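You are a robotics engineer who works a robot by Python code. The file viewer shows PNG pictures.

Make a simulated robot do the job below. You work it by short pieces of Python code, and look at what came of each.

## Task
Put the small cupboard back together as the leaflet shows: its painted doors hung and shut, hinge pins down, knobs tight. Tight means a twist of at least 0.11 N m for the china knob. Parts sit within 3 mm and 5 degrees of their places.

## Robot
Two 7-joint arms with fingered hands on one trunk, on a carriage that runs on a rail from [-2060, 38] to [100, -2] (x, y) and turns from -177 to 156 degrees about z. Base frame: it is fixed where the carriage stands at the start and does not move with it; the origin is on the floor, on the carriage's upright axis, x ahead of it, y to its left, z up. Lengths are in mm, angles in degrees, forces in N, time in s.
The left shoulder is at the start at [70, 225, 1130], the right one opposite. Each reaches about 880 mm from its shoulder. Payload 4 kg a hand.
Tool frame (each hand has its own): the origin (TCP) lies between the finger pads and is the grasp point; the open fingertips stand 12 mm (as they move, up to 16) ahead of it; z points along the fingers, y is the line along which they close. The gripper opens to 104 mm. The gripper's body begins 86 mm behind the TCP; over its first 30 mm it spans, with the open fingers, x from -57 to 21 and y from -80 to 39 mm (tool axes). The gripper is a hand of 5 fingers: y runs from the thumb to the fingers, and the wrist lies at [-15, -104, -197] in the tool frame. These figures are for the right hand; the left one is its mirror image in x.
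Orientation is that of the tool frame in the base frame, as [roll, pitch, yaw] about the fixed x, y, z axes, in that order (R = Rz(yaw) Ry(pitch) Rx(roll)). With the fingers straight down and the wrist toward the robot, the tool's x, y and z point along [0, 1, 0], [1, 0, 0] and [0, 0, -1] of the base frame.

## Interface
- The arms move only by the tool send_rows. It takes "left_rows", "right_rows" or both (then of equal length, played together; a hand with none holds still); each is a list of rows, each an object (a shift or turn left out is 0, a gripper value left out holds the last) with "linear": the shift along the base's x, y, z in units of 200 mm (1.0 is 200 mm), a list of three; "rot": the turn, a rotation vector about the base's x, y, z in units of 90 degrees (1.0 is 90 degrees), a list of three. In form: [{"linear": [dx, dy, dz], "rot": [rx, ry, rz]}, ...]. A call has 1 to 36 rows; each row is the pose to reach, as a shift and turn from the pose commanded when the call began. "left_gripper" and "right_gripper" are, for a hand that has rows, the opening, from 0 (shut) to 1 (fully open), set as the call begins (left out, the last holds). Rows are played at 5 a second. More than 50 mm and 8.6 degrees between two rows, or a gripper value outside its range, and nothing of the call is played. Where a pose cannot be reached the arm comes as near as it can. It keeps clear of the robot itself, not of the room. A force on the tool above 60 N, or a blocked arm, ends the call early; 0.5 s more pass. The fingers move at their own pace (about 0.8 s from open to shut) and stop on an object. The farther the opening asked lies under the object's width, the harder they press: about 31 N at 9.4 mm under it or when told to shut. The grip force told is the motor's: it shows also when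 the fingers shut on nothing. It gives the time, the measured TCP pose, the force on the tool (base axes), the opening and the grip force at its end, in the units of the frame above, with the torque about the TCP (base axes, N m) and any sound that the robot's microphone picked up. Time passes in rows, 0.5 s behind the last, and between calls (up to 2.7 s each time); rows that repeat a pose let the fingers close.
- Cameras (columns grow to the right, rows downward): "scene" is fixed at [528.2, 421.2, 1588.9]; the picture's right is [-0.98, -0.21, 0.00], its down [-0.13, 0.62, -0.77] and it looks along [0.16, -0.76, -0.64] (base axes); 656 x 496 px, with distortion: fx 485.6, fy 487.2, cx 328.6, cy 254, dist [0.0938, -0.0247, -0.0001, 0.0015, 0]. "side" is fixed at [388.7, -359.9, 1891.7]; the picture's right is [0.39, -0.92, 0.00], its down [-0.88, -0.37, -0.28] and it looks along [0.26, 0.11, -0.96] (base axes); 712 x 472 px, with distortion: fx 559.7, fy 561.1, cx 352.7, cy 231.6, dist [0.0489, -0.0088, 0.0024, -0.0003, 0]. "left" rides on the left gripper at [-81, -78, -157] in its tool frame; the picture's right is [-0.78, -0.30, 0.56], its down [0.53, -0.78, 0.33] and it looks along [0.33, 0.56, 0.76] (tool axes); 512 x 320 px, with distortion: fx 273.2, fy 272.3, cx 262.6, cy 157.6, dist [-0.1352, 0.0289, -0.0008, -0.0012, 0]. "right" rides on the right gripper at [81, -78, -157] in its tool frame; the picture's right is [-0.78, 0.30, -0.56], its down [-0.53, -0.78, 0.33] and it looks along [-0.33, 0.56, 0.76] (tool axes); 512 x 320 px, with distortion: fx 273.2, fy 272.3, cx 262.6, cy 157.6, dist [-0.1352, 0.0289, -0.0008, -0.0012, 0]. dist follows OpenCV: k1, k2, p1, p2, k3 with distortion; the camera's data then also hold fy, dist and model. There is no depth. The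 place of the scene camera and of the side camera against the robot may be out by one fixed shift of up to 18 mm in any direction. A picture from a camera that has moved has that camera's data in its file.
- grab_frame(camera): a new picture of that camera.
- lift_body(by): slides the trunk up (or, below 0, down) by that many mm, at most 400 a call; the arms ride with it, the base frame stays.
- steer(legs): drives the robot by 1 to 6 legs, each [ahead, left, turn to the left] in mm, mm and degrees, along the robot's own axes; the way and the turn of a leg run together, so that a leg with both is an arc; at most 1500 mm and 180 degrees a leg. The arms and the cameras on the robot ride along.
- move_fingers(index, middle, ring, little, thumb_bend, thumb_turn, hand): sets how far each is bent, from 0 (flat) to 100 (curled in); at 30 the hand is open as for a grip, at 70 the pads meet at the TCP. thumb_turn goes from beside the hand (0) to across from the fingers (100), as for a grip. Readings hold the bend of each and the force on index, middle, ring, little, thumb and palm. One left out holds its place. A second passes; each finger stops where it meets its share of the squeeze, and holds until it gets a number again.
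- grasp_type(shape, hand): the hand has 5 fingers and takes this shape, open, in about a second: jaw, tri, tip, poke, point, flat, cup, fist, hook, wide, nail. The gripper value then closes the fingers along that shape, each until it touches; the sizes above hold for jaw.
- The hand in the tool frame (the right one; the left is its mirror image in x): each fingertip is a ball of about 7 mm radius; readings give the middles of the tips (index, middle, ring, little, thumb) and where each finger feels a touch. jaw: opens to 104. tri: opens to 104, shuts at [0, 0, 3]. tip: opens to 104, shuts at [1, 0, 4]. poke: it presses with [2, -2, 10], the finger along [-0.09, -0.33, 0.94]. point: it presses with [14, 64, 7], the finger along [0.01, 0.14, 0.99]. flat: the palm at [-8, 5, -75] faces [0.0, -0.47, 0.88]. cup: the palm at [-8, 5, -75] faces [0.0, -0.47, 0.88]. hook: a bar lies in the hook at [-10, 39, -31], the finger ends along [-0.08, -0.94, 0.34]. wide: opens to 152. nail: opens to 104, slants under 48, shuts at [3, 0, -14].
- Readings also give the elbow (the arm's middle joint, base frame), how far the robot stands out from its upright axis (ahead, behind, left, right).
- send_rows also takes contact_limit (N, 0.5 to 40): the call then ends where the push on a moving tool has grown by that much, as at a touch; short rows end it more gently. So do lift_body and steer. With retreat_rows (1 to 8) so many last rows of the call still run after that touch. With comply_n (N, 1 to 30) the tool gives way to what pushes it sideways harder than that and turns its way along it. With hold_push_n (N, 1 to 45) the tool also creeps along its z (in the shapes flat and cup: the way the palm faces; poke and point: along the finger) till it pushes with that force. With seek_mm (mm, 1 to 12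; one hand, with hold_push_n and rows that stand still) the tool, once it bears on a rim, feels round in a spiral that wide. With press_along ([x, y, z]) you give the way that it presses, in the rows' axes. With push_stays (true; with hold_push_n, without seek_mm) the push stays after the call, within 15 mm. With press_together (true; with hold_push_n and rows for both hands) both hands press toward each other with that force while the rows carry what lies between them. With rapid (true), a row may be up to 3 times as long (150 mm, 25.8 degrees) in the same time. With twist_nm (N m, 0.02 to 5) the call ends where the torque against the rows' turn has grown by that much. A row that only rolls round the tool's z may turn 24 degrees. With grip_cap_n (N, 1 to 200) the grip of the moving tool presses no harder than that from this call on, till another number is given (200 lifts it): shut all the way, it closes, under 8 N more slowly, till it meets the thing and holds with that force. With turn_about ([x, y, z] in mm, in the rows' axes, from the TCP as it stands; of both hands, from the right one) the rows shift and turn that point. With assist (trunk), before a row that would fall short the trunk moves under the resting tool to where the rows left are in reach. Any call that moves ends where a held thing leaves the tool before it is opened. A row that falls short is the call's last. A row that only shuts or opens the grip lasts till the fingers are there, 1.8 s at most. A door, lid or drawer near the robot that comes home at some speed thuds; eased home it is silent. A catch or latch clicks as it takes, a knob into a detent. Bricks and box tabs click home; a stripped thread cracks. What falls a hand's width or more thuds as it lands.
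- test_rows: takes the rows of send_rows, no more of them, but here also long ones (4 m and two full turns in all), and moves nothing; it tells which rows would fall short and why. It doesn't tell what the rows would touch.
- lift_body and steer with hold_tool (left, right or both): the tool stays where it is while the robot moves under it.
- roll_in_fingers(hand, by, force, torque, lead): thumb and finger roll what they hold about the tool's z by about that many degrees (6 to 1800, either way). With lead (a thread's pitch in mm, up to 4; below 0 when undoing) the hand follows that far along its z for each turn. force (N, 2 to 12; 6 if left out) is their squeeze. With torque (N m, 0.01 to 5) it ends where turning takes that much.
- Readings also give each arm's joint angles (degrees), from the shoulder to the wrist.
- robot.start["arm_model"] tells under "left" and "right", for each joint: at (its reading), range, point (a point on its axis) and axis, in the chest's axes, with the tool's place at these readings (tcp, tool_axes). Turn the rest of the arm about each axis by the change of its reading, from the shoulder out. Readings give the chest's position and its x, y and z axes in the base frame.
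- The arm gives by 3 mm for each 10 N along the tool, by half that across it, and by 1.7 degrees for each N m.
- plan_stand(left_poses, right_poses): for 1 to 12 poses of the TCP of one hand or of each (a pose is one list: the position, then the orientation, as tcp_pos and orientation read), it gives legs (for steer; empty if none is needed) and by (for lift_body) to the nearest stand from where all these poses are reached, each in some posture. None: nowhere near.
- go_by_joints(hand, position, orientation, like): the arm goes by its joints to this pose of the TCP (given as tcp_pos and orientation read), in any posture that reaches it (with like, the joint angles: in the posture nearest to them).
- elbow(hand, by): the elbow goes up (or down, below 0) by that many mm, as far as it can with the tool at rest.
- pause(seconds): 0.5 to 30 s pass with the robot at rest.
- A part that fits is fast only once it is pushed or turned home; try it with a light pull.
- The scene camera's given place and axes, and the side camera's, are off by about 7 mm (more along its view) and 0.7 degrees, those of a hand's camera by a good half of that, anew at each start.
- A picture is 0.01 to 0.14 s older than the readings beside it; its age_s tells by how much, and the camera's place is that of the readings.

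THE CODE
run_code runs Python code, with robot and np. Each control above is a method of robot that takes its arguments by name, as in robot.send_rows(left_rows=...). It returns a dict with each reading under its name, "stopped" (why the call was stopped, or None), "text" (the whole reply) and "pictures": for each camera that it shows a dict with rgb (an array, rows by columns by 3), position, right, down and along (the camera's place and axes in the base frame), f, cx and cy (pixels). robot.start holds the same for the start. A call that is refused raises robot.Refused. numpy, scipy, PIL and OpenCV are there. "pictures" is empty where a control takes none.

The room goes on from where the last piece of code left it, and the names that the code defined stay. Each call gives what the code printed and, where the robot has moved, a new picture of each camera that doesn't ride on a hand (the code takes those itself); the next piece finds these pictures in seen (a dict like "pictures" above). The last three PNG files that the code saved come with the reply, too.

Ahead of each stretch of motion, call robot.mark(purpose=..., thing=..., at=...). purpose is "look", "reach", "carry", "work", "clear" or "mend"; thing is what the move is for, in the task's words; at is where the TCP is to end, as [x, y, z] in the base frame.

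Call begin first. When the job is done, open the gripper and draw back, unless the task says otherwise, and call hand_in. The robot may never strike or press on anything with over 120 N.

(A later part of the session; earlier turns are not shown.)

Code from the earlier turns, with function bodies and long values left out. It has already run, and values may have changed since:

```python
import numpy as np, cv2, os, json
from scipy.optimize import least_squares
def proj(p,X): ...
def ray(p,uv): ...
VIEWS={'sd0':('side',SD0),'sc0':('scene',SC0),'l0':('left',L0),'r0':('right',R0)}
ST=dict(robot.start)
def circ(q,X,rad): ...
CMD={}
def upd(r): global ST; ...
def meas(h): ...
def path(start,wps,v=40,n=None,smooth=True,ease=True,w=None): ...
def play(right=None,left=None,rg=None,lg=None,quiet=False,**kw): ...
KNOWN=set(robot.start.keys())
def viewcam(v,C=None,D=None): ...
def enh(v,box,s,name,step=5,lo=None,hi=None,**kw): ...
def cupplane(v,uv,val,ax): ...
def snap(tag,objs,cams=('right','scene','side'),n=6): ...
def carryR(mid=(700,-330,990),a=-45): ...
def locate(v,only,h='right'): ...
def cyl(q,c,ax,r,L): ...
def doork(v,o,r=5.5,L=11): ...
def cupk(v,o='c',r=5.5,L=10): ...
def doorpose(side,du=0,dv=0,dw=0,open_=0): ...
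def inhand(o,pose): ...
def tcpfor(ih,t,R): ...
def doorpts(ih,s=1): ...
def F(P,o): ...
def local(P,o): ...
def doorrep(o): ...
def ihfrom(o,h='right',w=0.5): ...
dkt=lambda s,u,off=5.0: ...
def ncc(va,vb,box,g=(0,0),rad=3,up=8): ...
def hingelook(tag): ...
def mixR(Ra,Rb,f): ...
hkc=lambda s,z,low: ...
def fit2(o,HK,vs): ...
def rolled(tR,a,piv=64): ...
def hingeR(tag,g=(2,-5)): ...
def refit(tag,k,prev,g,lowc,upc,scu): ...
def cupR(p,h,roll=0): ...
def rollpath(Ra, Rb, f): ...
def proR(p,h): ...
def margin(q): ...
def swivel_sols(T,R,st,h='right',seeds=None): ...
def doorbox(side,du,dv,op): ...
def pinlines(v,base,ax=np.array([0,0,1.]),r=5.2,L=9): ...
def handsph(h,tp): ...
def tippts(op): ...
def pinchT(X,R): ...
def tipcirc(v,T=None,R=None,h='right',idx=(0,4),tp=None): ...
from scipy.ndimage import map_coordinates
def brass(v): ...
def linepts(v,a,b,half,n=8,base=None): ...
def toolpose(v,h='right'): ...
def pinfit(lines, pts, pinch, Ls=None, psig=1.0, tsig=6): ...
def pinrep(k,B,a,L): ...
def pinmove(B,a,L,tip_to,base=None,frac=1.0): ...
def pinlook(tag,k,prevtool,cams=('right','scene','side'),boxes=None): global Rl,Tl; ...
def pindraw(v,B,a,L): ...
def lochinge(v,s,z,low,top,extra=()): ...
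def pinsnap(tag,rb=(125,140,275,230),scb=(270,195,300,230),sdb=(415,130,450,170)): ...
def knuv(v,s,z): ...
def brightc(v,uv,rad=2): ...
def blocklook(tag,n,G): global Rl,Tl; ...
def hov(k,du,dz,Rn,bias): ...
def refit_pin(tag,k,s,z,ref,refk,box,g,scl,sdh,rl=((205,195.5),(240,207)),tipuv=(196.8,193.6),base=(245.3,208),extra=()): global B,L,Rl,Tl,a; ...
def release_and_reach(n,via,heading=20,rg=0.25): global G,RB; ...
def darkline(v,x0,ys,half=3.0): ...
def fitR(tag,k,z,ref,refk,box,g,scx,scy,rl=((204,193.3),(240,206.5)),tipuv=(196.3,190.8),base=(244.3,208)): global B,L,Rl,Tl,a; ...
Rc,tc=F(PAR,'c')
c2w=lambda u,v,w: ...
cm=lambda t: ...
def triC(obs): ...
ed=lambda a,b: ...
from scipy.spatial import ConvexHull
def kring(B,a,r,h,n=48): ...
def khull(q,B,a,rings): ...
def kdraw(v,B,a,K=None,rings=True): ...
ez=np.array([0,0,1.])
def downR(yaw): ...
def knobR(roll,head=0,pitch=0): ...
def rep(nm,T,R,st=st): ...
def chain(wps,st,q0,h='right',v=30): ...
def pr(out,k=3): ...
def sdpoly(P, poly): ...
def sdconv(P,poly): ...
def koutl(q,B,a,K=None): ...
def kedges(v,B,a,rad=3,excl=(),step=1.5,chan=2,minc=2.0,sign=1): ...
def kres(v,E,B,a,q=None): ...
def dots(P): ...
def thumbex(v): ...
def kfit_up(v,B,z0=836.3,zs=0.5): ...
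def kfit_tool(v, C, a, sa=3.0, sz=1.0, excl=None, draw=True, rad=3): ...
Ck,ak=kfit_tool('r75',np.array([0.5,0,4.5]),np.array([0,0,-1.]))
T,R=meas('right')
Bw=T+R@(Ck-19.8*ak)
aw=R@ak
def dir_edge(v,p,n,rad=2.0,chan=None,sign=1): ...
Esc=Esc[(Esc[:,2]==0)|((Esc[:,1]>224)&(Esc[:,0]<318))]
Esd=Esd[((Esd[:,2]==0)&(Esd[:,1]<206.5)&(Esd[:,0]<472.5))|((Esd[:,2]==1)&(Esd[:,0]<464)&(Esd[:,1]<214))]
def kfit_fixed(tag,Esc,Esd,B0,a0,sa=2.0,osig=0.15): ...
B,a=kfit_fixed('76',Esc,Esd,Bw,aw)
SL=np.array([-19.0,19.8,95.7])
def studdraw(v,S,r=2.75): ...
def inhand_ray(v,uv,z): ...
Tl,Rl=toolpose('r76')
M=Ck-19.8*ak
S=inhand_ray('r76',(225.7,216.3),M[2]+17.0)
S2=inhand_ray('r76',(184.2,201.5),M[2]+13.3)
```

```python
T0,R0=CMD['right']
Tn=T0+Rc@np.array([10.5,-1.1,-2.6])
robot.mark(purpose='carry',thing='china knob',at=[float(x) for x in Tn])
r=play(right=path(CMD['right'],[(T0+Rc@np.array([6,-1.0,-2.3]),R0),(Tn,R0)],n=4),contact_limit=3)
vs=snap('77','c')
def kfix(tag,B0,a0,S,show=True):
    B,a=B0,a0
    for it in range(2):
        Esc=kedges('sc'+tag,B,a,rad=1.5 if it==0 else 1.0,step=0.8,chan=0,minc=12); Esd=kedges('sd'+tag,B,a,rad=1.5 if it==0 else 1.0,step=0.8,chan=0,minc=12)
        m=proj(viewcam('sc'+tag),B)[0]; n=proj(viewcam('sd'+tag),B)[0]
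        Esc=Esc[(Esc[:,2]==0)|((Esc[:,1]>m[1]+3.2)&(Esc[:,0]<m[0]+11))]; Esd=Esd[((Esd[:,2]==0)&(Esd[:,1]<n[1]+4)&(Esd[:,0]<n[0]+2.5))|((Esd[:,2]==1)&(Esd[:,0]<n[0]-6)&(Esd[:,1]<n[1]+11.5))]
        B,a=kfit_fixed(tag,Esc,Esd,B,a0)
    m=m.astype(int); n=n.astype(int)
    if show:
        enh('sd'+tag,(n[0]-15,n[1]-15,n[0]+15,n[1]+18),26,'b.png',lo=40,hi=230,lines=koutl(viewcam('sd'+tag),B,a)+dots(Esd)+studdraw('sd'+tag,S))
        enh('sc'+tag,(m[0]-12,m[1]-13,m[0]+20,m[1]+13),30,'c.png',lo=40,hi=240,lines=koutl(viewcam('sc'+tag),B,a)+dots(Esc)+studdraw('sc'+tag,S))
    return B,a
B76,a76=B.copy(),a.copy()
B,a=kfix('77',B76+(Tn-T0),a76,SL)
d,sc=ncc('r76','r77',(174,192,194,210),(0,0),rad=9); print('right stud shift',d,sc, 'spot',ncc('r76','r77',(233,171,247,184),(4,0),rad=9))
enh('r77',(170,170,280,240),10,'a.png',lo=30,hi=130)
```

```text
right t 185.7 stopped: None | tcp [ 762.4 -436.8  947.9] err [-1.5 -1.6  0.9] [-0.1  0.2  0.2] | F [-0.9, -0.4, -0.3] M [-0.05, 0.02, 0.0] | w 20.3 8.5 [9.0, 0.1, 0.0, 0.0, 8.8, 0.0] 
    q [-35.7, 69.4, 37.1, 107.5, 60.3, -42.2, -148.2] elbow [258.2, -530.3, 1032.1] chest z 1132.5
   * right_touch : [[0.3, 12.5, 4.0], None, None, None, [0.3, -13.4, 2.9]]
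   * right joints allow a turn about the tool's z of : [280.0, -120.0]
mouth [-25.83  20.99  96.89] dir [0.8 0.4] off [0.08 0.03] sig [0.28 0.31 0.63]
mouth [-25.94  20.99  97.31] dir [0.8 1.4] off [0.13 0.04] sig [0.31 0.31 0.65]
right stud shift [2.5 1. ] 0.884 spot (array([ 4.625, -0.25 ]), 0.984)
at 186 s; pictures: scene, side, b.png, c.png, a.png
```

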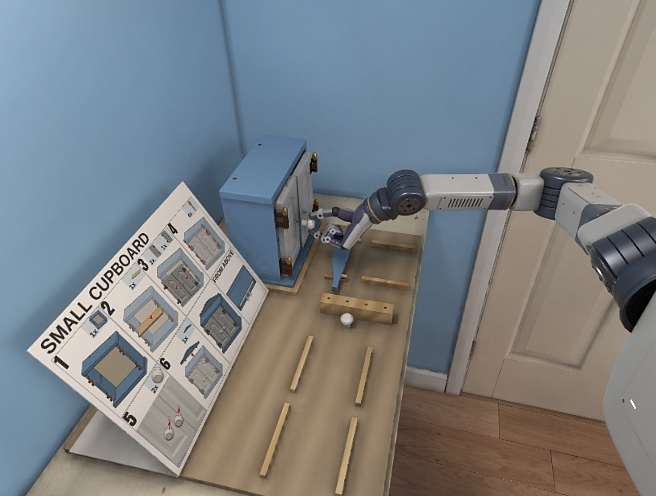

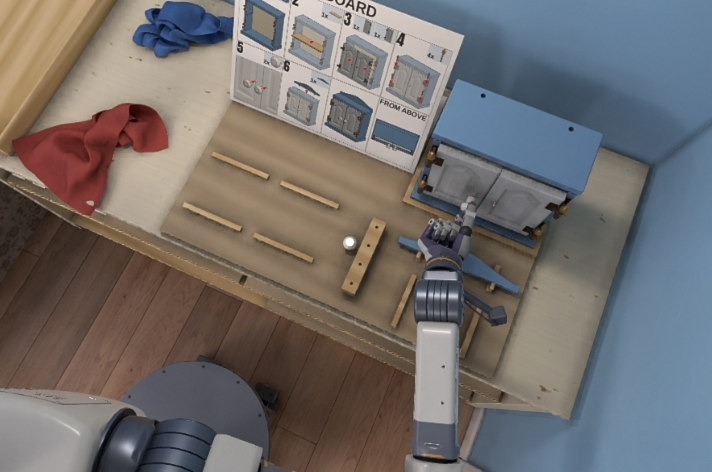

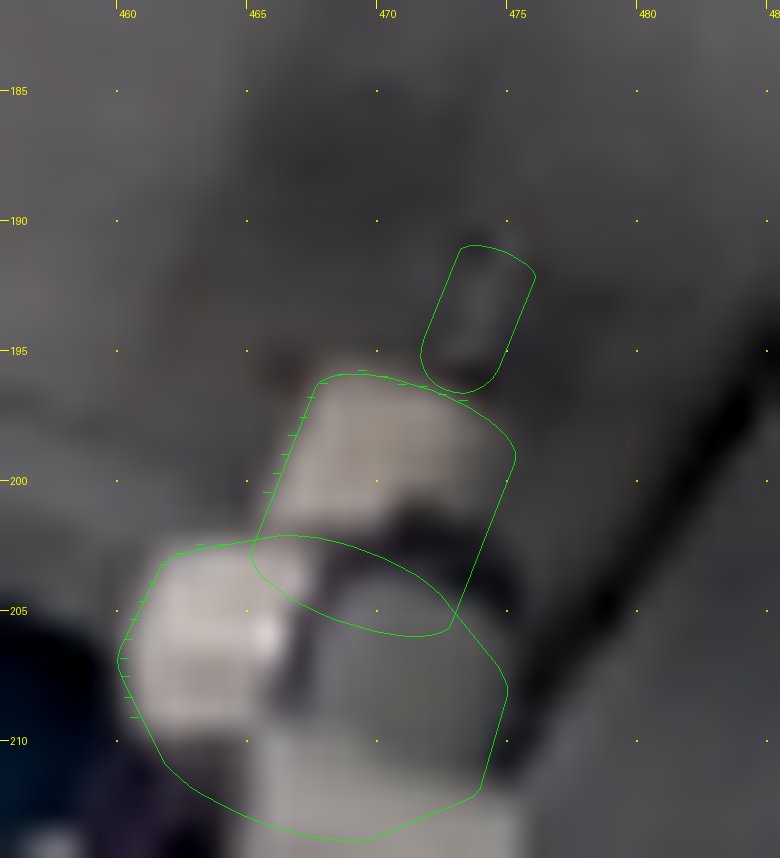

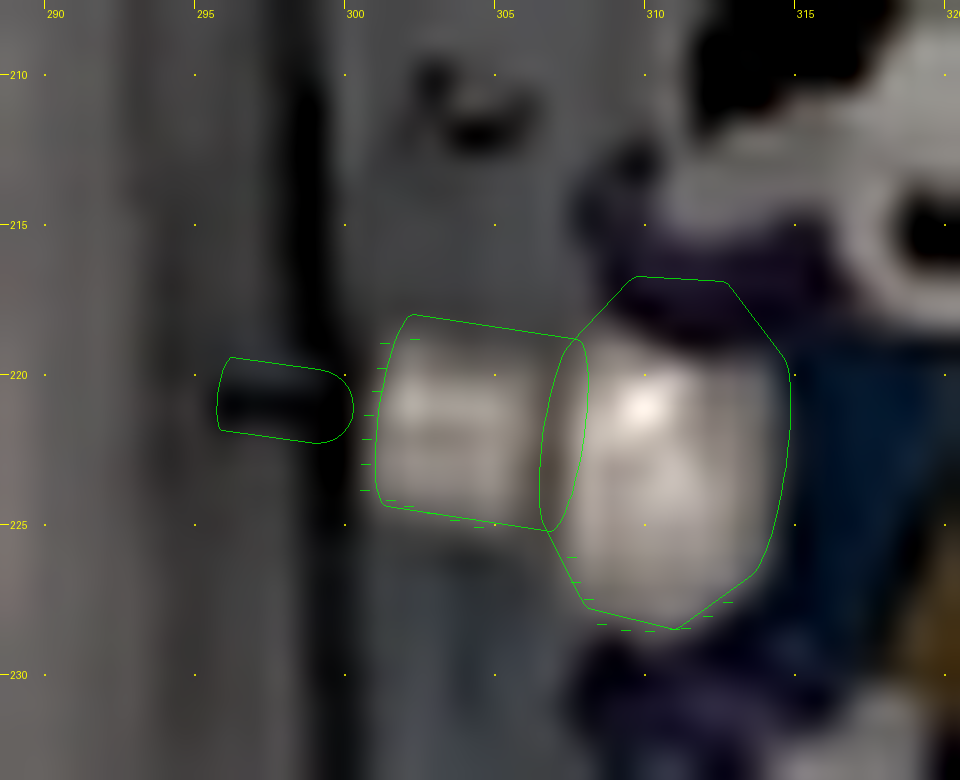

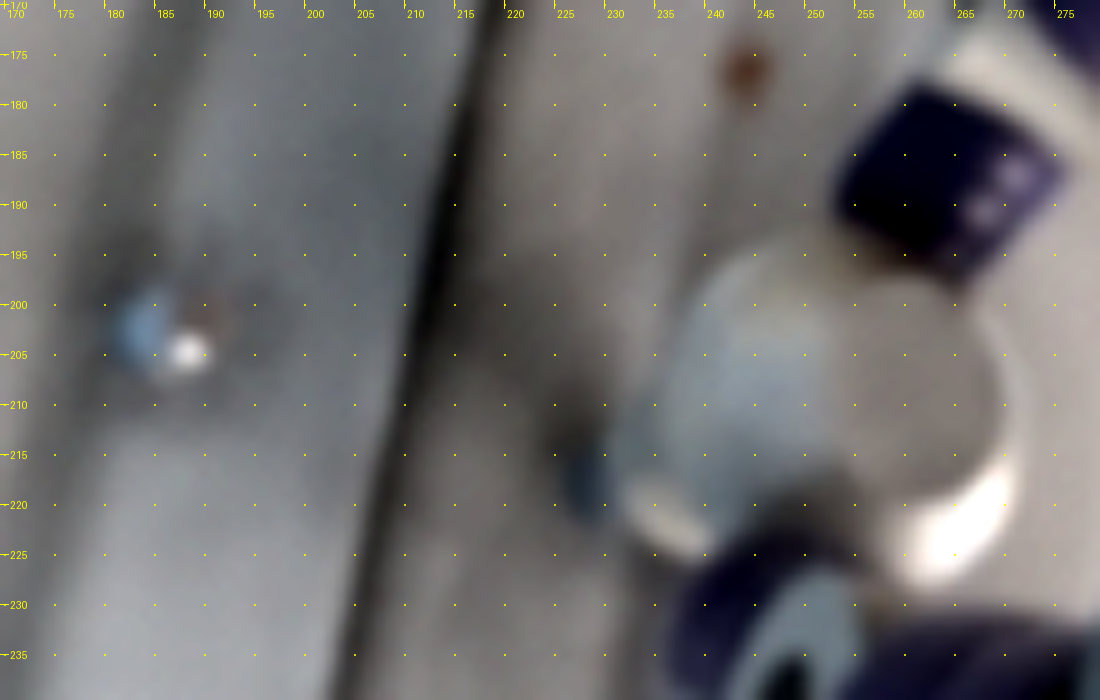

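```python
hl76=brightc('r76',(185.3,203.6),2); hl77=brightc('r77',(188.3,204.7),2); print(hl76,hl77)
# motion 76->77 from features with known depth
feats=[((185.3,203.6),hl77-hl76,-23.5,None)]
for box_ in [(233,171,247,184),(218,105,238,123),(190,120,206,136),(108,78,126,96),(140,280,162,300),(205,290,222,308),(36,243,54,260),(286,294,312,312)]:
    c=np.array([(box_[0]+box_[2])/2,(box_[1]+box_[3])/2]); X=cupplane('r76',c,-14,0); Xw=c2w(*X)
    g=proj(viewcam('r77'),Xw)[0]-c
    try:
        d,sc=ncc('r76','r77',box_,g,rad=4); print(box_,d,g.round(1),sc); feats.append((c,d,-14,sc))
    except Exception as e: print('skip',box_)
def relmove(va,vb,feats):
    qa=viewcam(va); qb=viewcam(vb); Xs=np.array([c2w(*cupplane(va,f[0],f[2],0)) for f in feats]); uv=np.array([np.array(f[0])+f[1] for f in feats])
    s=least_squares(lambda x:(proj(qb,Xs-x)-uv).ravel(),np.zeros(3),loss='soft_l1',f_scale=0.4)
    print('res',s.fun.round(1)); return toolpose(vb)[0]+s.x-toolpose(va)[0]
dT=relmove('r76','r77',feats); print('moved',(Rc.T@dT).round(2))
M=np.array([1.7,-1.9,24.0]); Tl,Rl=toolpose('r77')
for gap in(3.2,4.5): print('right stud - mouth',(Rc.T@Rl@(inhand_ray('r77',np.array([184.2,201.5])+hl77-hl76,M[2]+gap)-M)).round(2))
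```

```text
[185.36 203.67] [188.3  204.73]
(233, 171, 247, 184) [ 4.625 -0.125] [5.7 0.7] 0.984
(218, 105, 238, 123) [ 4.25  -2.875] [ 4.9 -2.2] 0.993
(190, 120, 206, 136) [ 3.25  -2.875] [ 3.8 -1.8] 0.972
(108, 78, 126, 96) [-0.5   -4.875] [-0.1 -4.4] 0.998
(140, 280, 162, 300) [1.625 6.125] [2.  7.7] 0.997
(205, 290, 222, 308) [4.375 5.75 ] [5.2 7.4] 0.984
(36, 243, 54, 260) [-5.75   5.125] [-5.5  6.1] 0.999
(286, 294, 312, 312) [6.875 4.75 ] [8. 6.] 0.94
res [ 0.1  0.   0.2 -0.1 -0.1  0.1 -0.1  0.4  0.  -0.1 -0.3  0.  -0.   0.2  0.  -0.7  0.1  0.1]
moved [10.57  0.71 -3.29]
right stud - mouth [  3.34 -40.38   1.15]
right stud - mouth [  4.64 -40.     0.76]
at 186 s; pictures: none, as the robot has not moved
```

```python
T0,R0=CMD['right']
seq=[(1,-0.7,0),(2.2,-1.2,0),(3.4,-1.3,0),(4.6,-1.3,0),(5.8,-1.3,0),(7,-1.3,0),(8.2,-1.3,0),(9.4,-1.3,0),(10.6,-1.3,0)]
ps=[(T0+Rc@np.array(d_),R0) for d_ in seq]
robot.mark(purpose='carry',thing='china knob',at=[float(x) for x in ps[-1][0]])
r=play(right=ps,contact_limit=2.5)
vs=snap('78','c'); print(cm('78'))
def track(va,vb,boxes,u=-14):
    feats=[]
    for box_ in boxes:
        c=np.array([(box_[0]+box_[2])/2,(box_[1]+box_[3])/2]); Xw=c2w(*cupplane(va,c,u,0)); g=proj(viewcam(vb),Xw)[0]-c
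        try:
            d,sc=ncc(va,vb,box_,g,rad=4)
            if sc>0.9: feats.append((c,d,u,sc))
        except Exception as e: pass
    return relmove(va,vb,feats)
BX=[(237,170,251,183),(222,102,242,120),(193,117,209,133),(108,73,126,91),(142,284,164,304),(209,292,226,309),(31,248,49,265),(293,295,319,311)]
dT=track('r77','r78',BX); print('moved',(Rc.T@dT).round(2))
B77,a77=B.copy(),a.copy()
B,a=kfix('78',B77+dT,a77,SL)
enh('r78',(170,170,280,240),10,'a.png',lo=30,hi=130)
```

```text
right t 187.7 stopped: None | tcp [ 772.6 -436.6  948.6] err [-1.9  0.   1.6] [-0.1  0.2  0.1] | F [-0.2, -0.4, -0.5] M [0.04, -0.01, 0.0] | w 20.3 9.1 [8.6, 0.0, 0.0, 0.1, 9.1, 0.0] 
    q [-34.5, 71.7, 34.7, 105.4, 60.9, -40.6, -147.4] elbow [266.9, -528.8, 1043.5] chest z 1132.5
   * right_touch : [[0.7, 11.8, 3.9], None, None, None, [0.6, -14.4, 2.3]]
   * right joints allow a turn about the tool's z of : [280.0, -120.0]
[(array([ 0.1 , -0.37], dtype=float32), 0.955), (array([ 0.16, -0.33], dtype=float32), 0.961), (array([-0.58,  0.02], dtype=float32), 0.937)]
res [-0.  -0.2 -0.3  0.2 -0.4 -0.1 -0.3  0.4  0.3 -0.3  0.3  0.  -0.1  0.2  1.2 -0.3]
moved [10.21 -0.4   0.34]
mouth [-15.11  20.13  96.36] dir [ 0.2 -0.8] off [ 0.04 -0.  ] sig [0.27 0.64 0.58]
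mouth [-15.08  20.18  96.53] dir [ 0.4 -0.1] off [0.03 0.  ] sig [0.25 0.62 0.54]
at 188 s; pictures: scene, side, b.png, c.png, a.png
```

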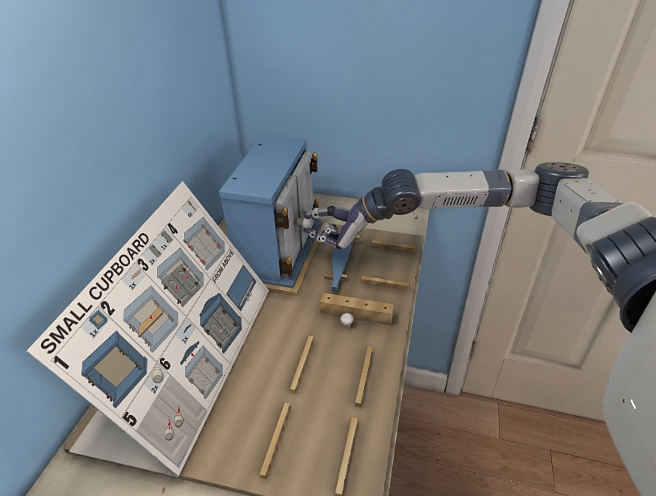

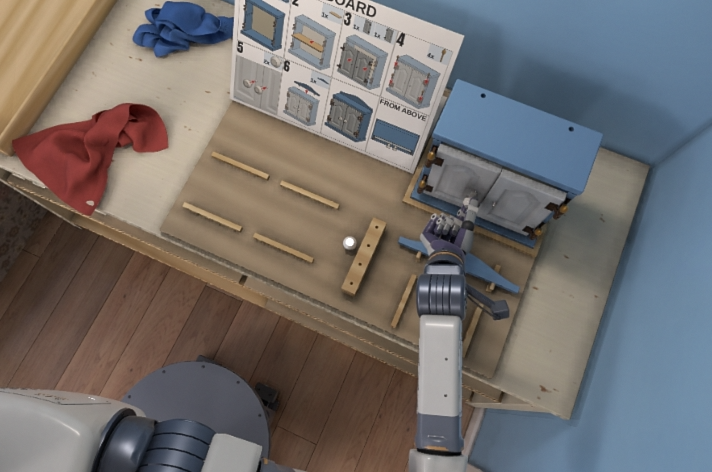

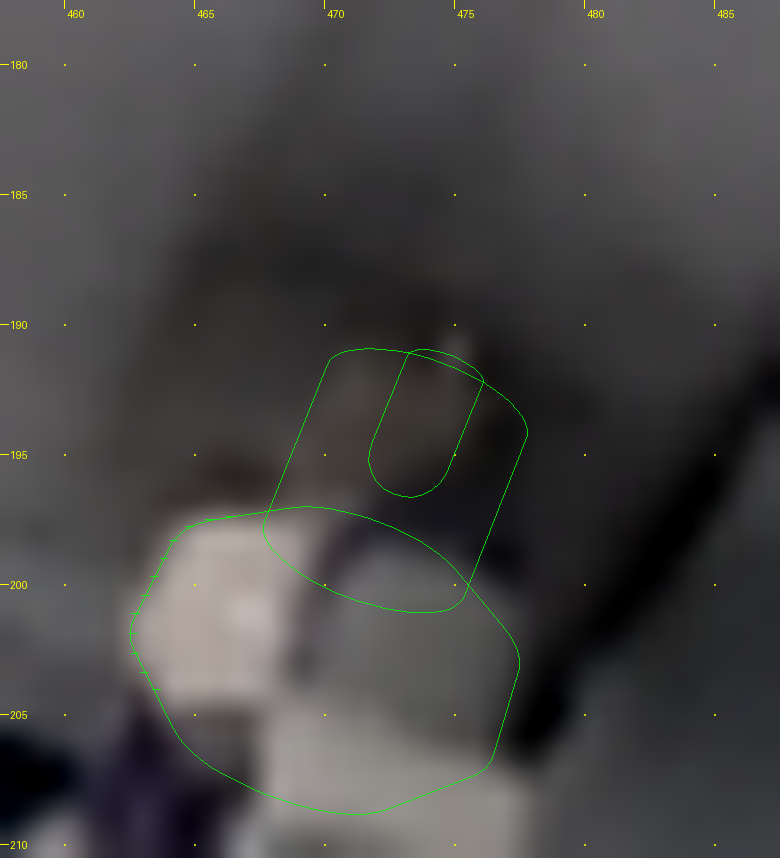

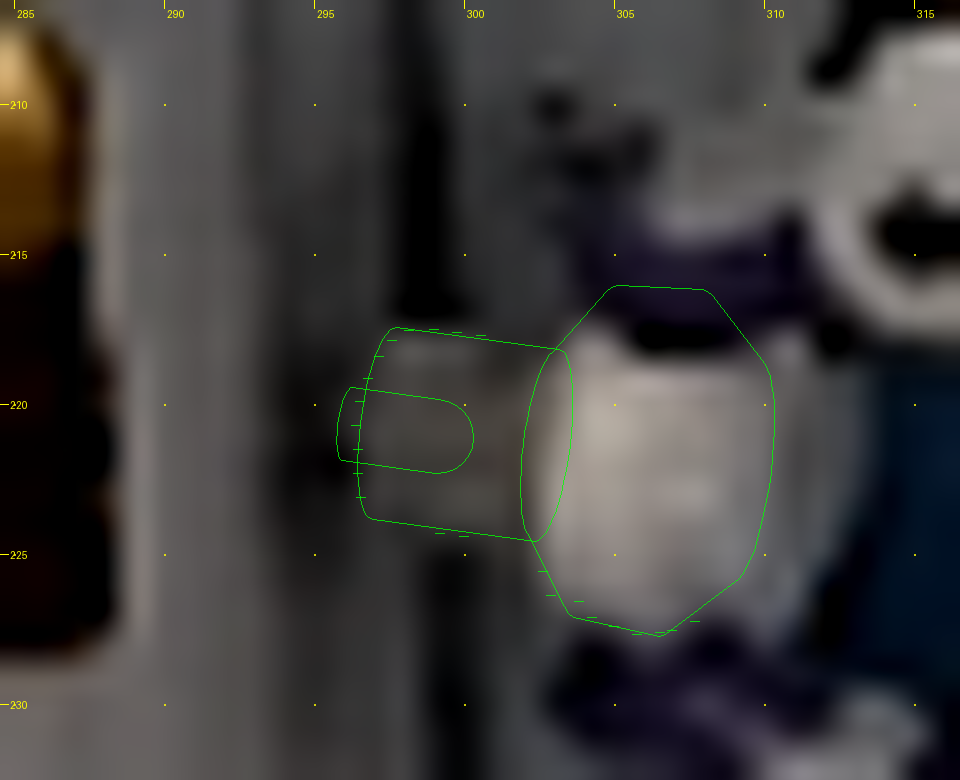

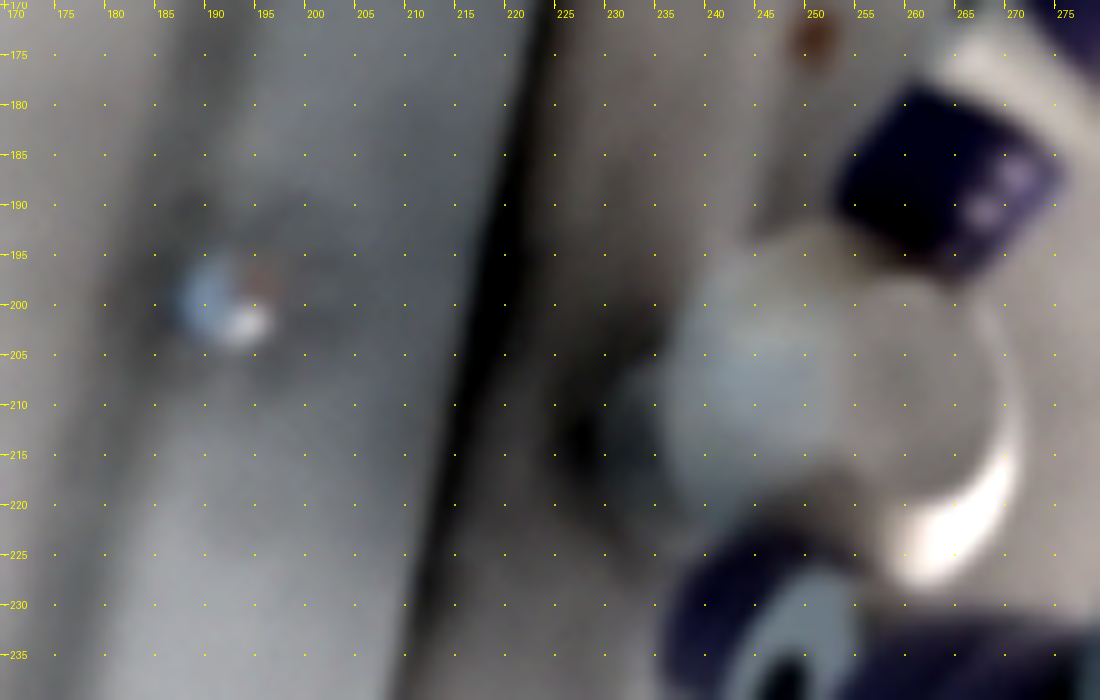

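```python
T0,R0=CMD['right']
ps=[(T0+Rc@np.array([d_,-0.3,-0.3]),R0) for d_ in (0.8,1.6,2.3,3.0,3.6,4.2,4.8)]
robot.mark(purpose='work',thing='china knob',at=[float(x) for x in ps[-1][0]])
r=play(right=ps,contact_limit=2.0)
print(ST['right_fingertips'])
vs=snap('79','c'); print(cm('79'))
BX78=[(244,166,258,179),(229,98,249,116),(199,113,215,129),(110,66,128,84),(146,286,168,306),(214,293,231,309),(28,249,46,266),(300,295,326,311)]
dT=track('r78','r79',BX78); print('moved',(Rc.T@dT).round(2))
B78,a78=B.copy(),a.copy()
B,a=kfix('79',B78+dT,a78,SL)
enh('r79',(170,170,280,240),10,'a.png',lo=10,hi=130)
```

```text
right t 189.5 stopped: stopped in row 7 (right hand): the force on the tool changed by as much as was asked; the commanded pose now lies on the row's line, as far along as the tool got | tcp [ 774.9 -438.   947.9] err [-4.4 -1.   1.2] [-0.1  0.2  0.2] | F [-1.0, -0.5, 0.9] M [-0.02, -0.02, -0.01] | w 19.9 9.7 [8.3, 0.0, 0.1, 0.0, 8.7, 0.0] 
    q [-34.2, 72.3, 34.0, 104.7, 61.3, -40.0, -147.5] elbow [269.3, -525.3, 1046.5] chest z 1132.5
   * right_touch : [[0.8, 11.1, 4.2], None, None, None, [-1.7, -14.7, 2.5]]
   * right joints allow a turn about the tool's z of : [280.0, -120.0]
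   * stopped in row 7 (right hand) : the force on the tool changed by as much as was asked; the commanded pose now lies on the row's line, as far along as the tool got
[[0.9, 15.6, 4.6], [-9.4, -1.6, -57.5], [-25.2, -4.7, -65.1], [-36.5, -5.9, -70.5], [-1.5, -18.5, 3.1]]
[(array([ 0.09, -0.37], dtype=float32), 0.955), (array([ 0.13, -0.34], dtype=float32), 0.957), (array([-0.59, -0.  ], dtype=float32), 0.939)]
res [-0.2  0.2 -0.2 -0.   0.4  0.  -0.1 -0.  -0.4 -0.2  0.1 -0.3  0.1  0.1  0.6  0.3]
moved [ 2.93 -1.22 -0.39]
mouth [-12.04  19.76  96.37] dir [0.4 0.2] off [-0.05 -0.01] sig [0.24 0.62 0.52]
mouth [-12.04  19.68  96.31] dir [0.4 0. ] off [-0.04 -0.01] sig [0.24 0.62 0.53]
at 190 s; pictures: scene, side, b.png, c.png, a.png
```

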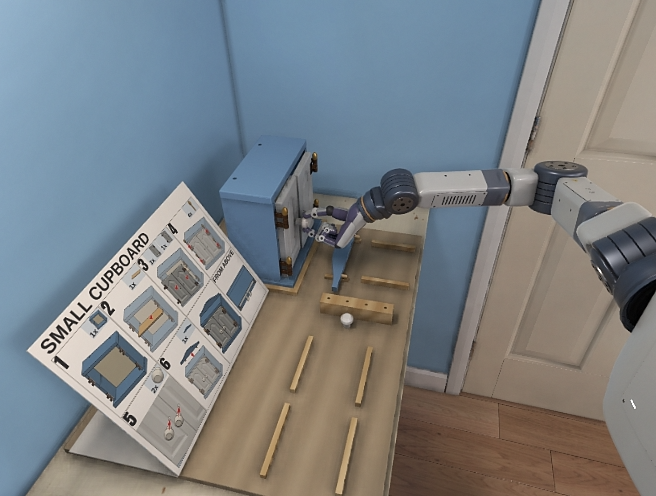

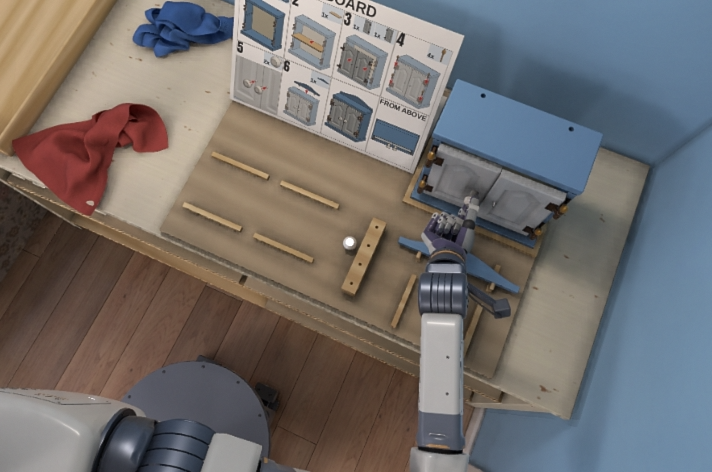

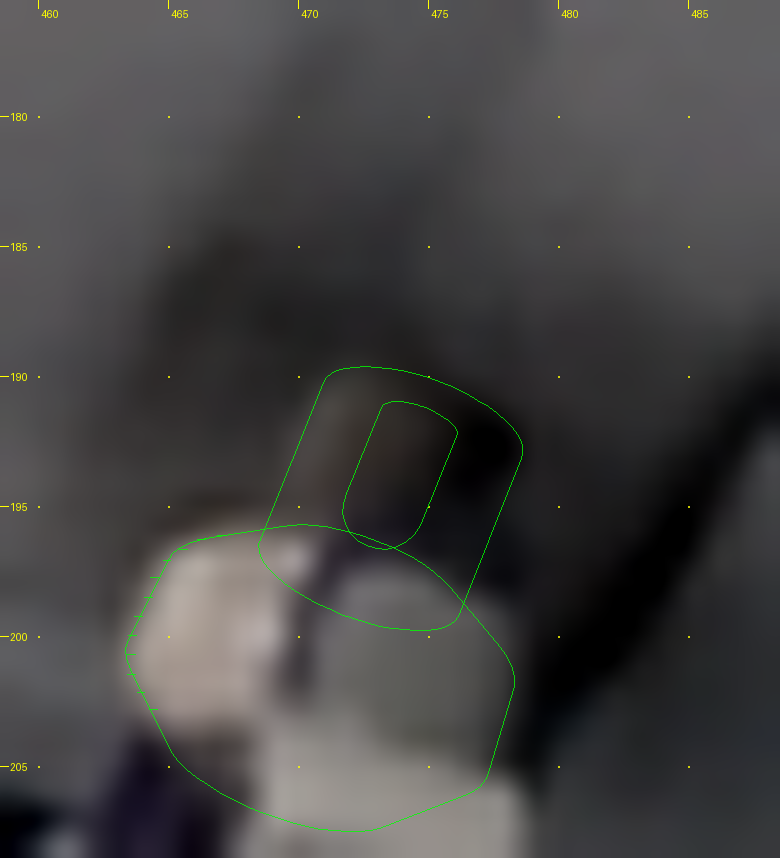

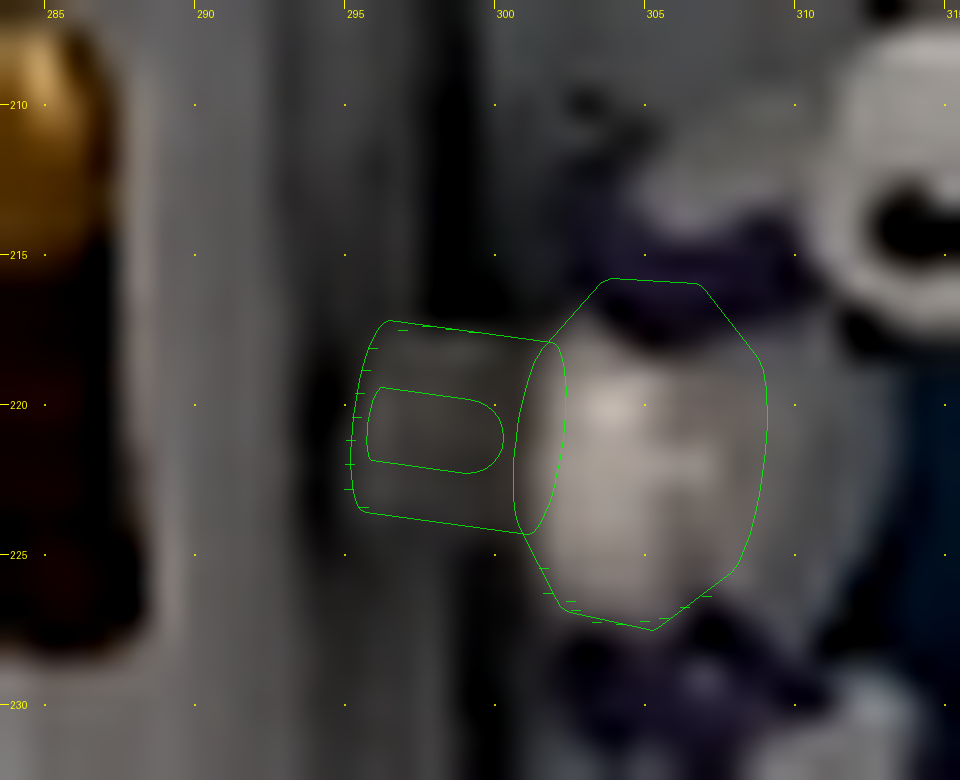

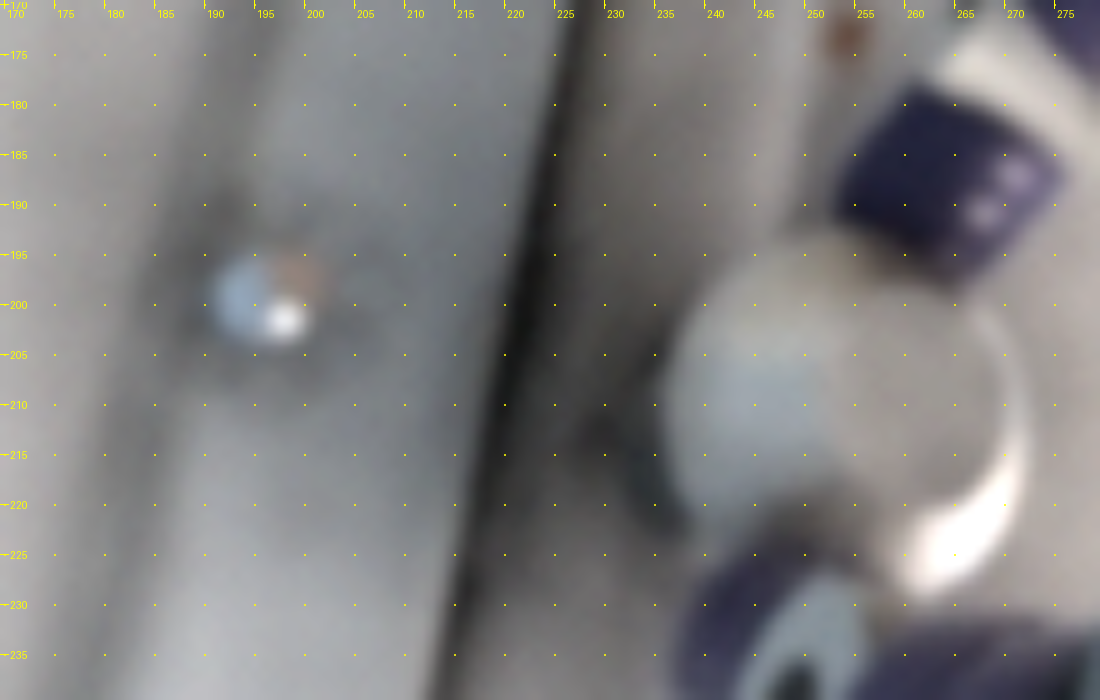

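```python
robot.mark(purpose='work',thing='china knob',at=[float(x) for x in meas('right')[0]])
r=upd(robot.roll_in_fingers(hand='right',by=720,force=8,torque=0.16,lead=1.0))
print(r['text'][:1500])
for k,v in r.items():
    if k not in KNOWN: print('*',k,':',v)
print(ST['right_fingertips'],ST['right_tcp_pos'],ST['right_orientation'])
vs=snap('80','c'); print(cm('80'))
B79,a79=B.copy(),a.copy()
B,a=kfix('80',B79,a79,SL)
enh('r80',(170,160,290,250),9,'a.png',lo=10,hi=130)
```

```text
time: 278.0
left_tcp_pos: [502.0, 436.2, 1079.4]
left_orientation: [165.2, -0.1, 109.8]
left_ft_force: [-0.6, 0.2, -0.1]
left_moment: [0.01, 0.0, -0.01]
left_grip_width: 103.8
left_grip_force: 0.1
left_shape: jaw
left_bend: [30.0, 30.0, 30.0, 30.0, 30.0, 97.0]
left_finger forces: [0.0, 0.1, 0.1, 0.1, 0.0, 0.0]
left_fingertips: [[-6.5, 58.1, 2.8], [11.1, 58.6, 3.6], [28.5, 60.3, 0.5], [42.9, 57.0, -19.2], [-0.1, -59.3, 2.3]]
left_joint angles: [96.0, 79.1, -73.0, 129.7, 62.7, -77.4, 56.6]
left_elbow: [107.6, 574.6, 1146.6]
right_tcp_pos: [778.4, -438.2, 948.8]
right_orientation: [-90.0, -8.1, -91.2]
right_ft_force: [-0.6, -0.3, 0.2]
right_moment: [-0.01, -0.03, 0.04]
right_grip_width: 39.1
right_grip_force: 0.0
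right_shape: tip
right_bend: [53.0, 93.0, 95.0, 97.0, 54.0, 100.0]
right_finger forces: [0.0, 0.0, 0.1, 0.0, 0.0, 0.0]
right_fingertips: [[0.3, 28.1, 4.2], [-9.0, -3.8, -47.6], [-25.1, -6.6, -55.8], [-35.9, -7.2, -62.4], [-1.2, -29.0, 3.5]]
right_joint angles: [-33.5, 77.1, 28.2, 108.1, 39.9, -46.3, -140.0]
right_elbow: [285.1, -529.6, 1068.9]
trunk travel left (down, up): [-627.0, 313.0]
robot x, y, heading: [96.7, -4.4, 14.7]
stands out: [572.0, 2322.0, 771.0, 623.0]
chest position: [98.5, -3.0, 1132.5]
chest axes: [[0.9669, 0.2551, -0.0001], [-0.2551, 0.9669, -0.0001], [0.0001, 0.0002, 1.0]]
fingers rolled: 705.0
strokes: 20
stopped: it turns too hard, or the strokes slip, at about 0.00 N m
* fingers rolled : 705.0
* strokes : 20
[[0.3, 28.1, 4.2], [-9.0, -3.8, -47.6], [-25.1, -6.6, -55.8], [-35.9, -7.2, -62.4], [-1.2, -29.0, 3.5]] [778.4, -438.2, 948.8] [-90.0, -8.1, -91.2]
[(array([ 0.09, -0.36], dtype=float32), 0.955), (array([ 0.12, -0.34], dtype=float32), 0.957), (array([-0.61,  0.04], dtype=float32), 0.928)]
mouth [-12.03  20.16  94.84] dir [1.6 3.6] off [-0.02 -0.12] sig [0.73 0.95 1.95]
mouth [-13.41  20.34  94.83] dir [2.1 0.4] off [-0.   -0.04] sig [0.69 1.1  1.03]
at 278 s; pictures: scene, side, b.png, c.png, a.png
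```

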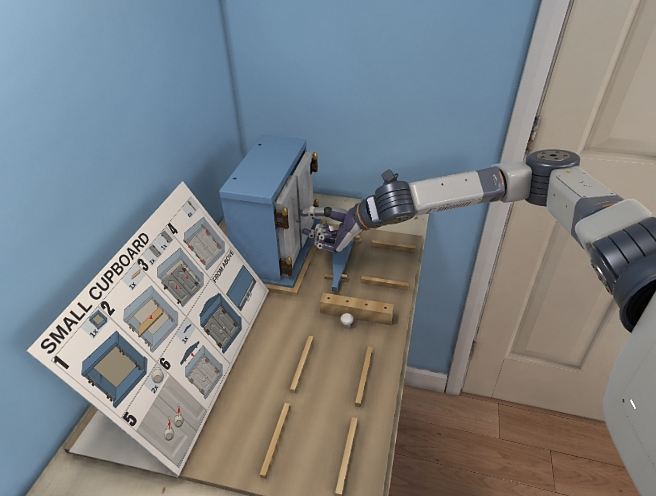

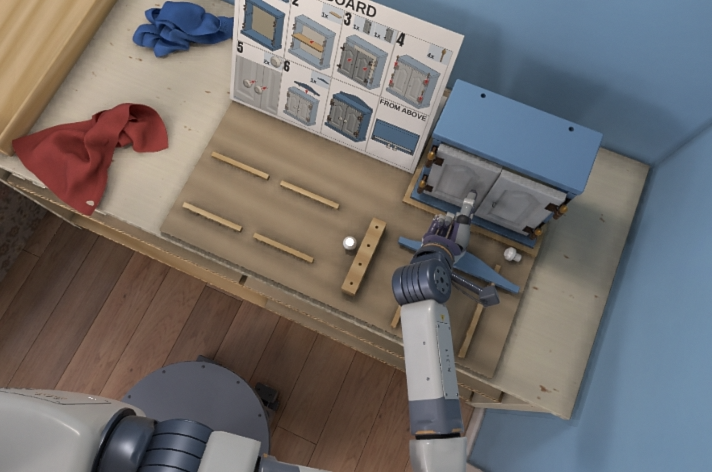

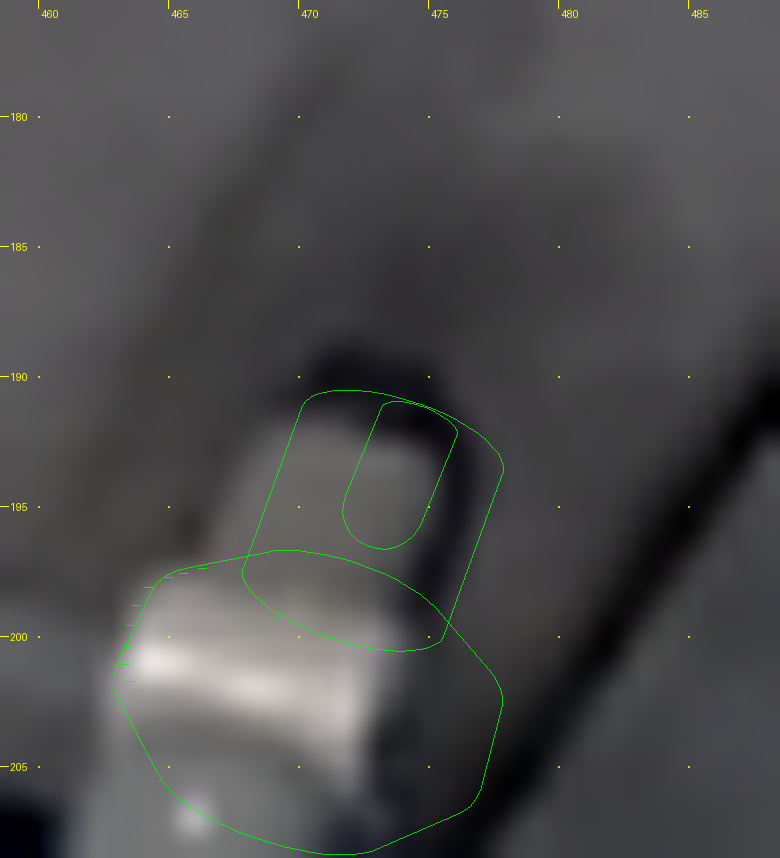

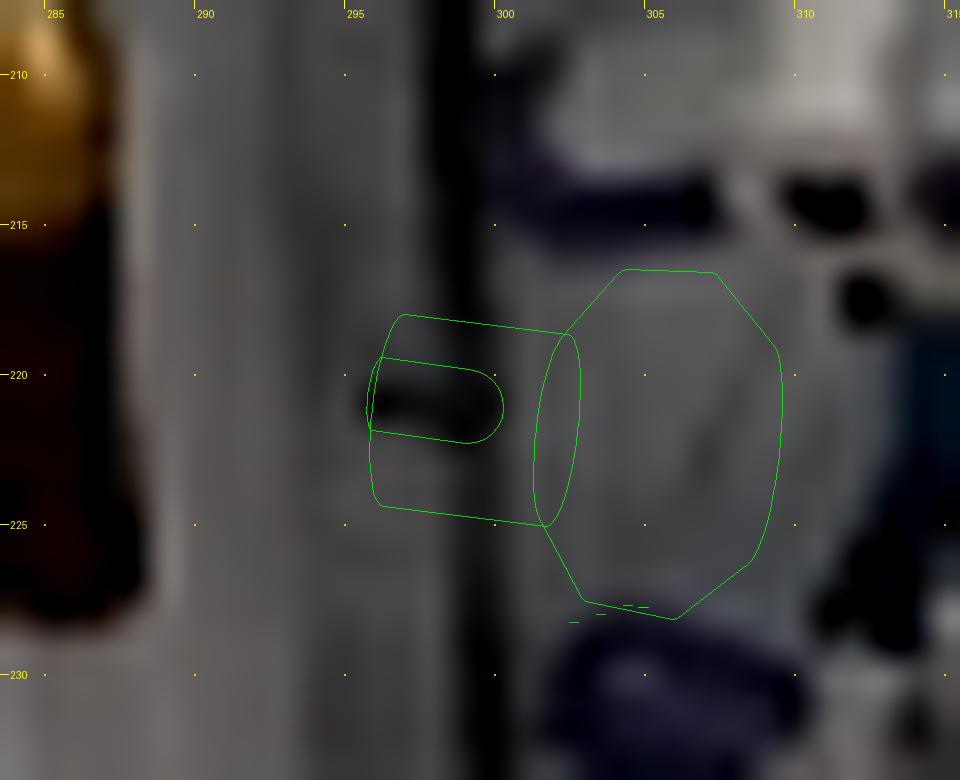

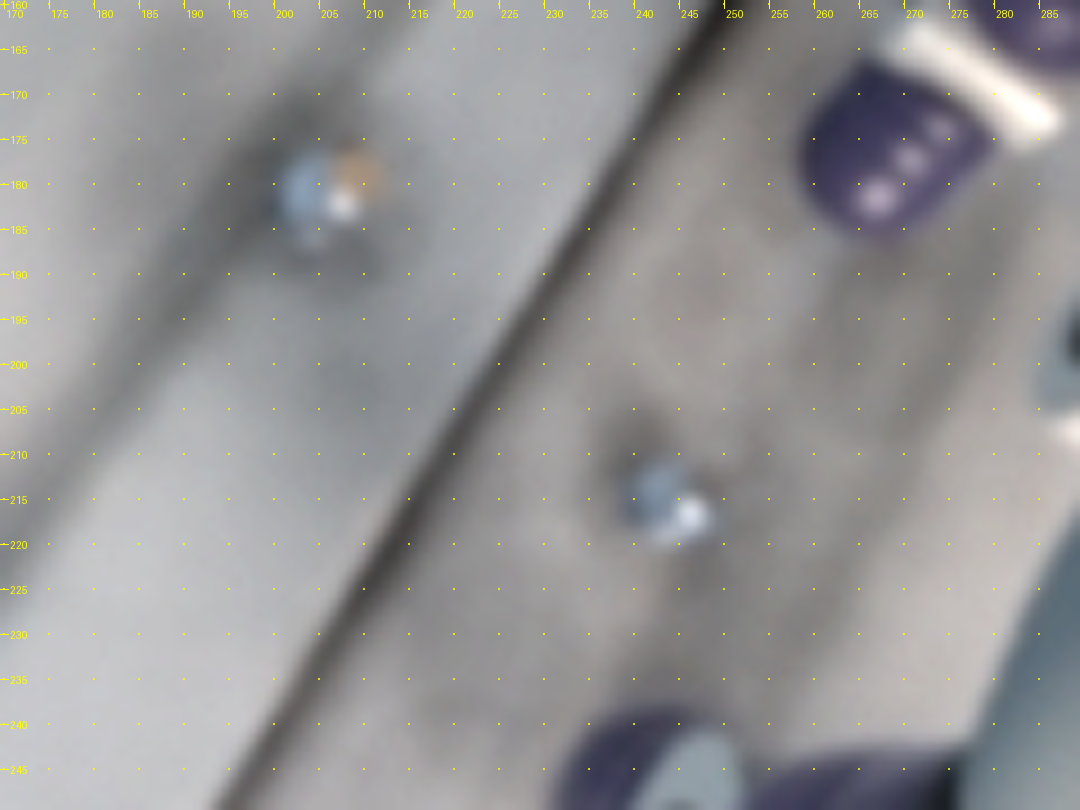

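```python
print(r['text'][1400:]); print(r.keys())
enh('sd80',(232,65,292,120),16,'a.png',lo=40,hi=230,step=10)
enh('sc80',(125,350,225,480),8,'b.png',lo=20,hi=220,step=10)
enh('sd80',(480,225,550,295),14,'c.png',lo=10,hi=230)
```

```text
lip, at about 0.00 N m
dict_keys(['stopped', 'text', 'time', 'left_tcp_pos', 'left_orientation', 'left_ft_force', 'left_moment', 'left_grip_width', 'left_grip_force', 'left_shape', 'left_bend', 'left_finger forces', 'left_fingertips', 'left_joint angles', 'left_elbow', 'right_tcp_pos', 'right_orientation', 'right_ft_force', 'right_moment', 'right_grip_width', 'right_grip_force', 'right_shape', 'right_bend', 'right_finger forces', 'right_fingertips', 'right_joint angles', 'right_elbow', 'trunk travel left (down, up)', 'robot x, y, heading', 'stands out', 'chest position', 'chest axes', 'fingers rolled', 'strokes', 'pictures'])
at 278 s; pictures: a.png, b.png, c.png
```

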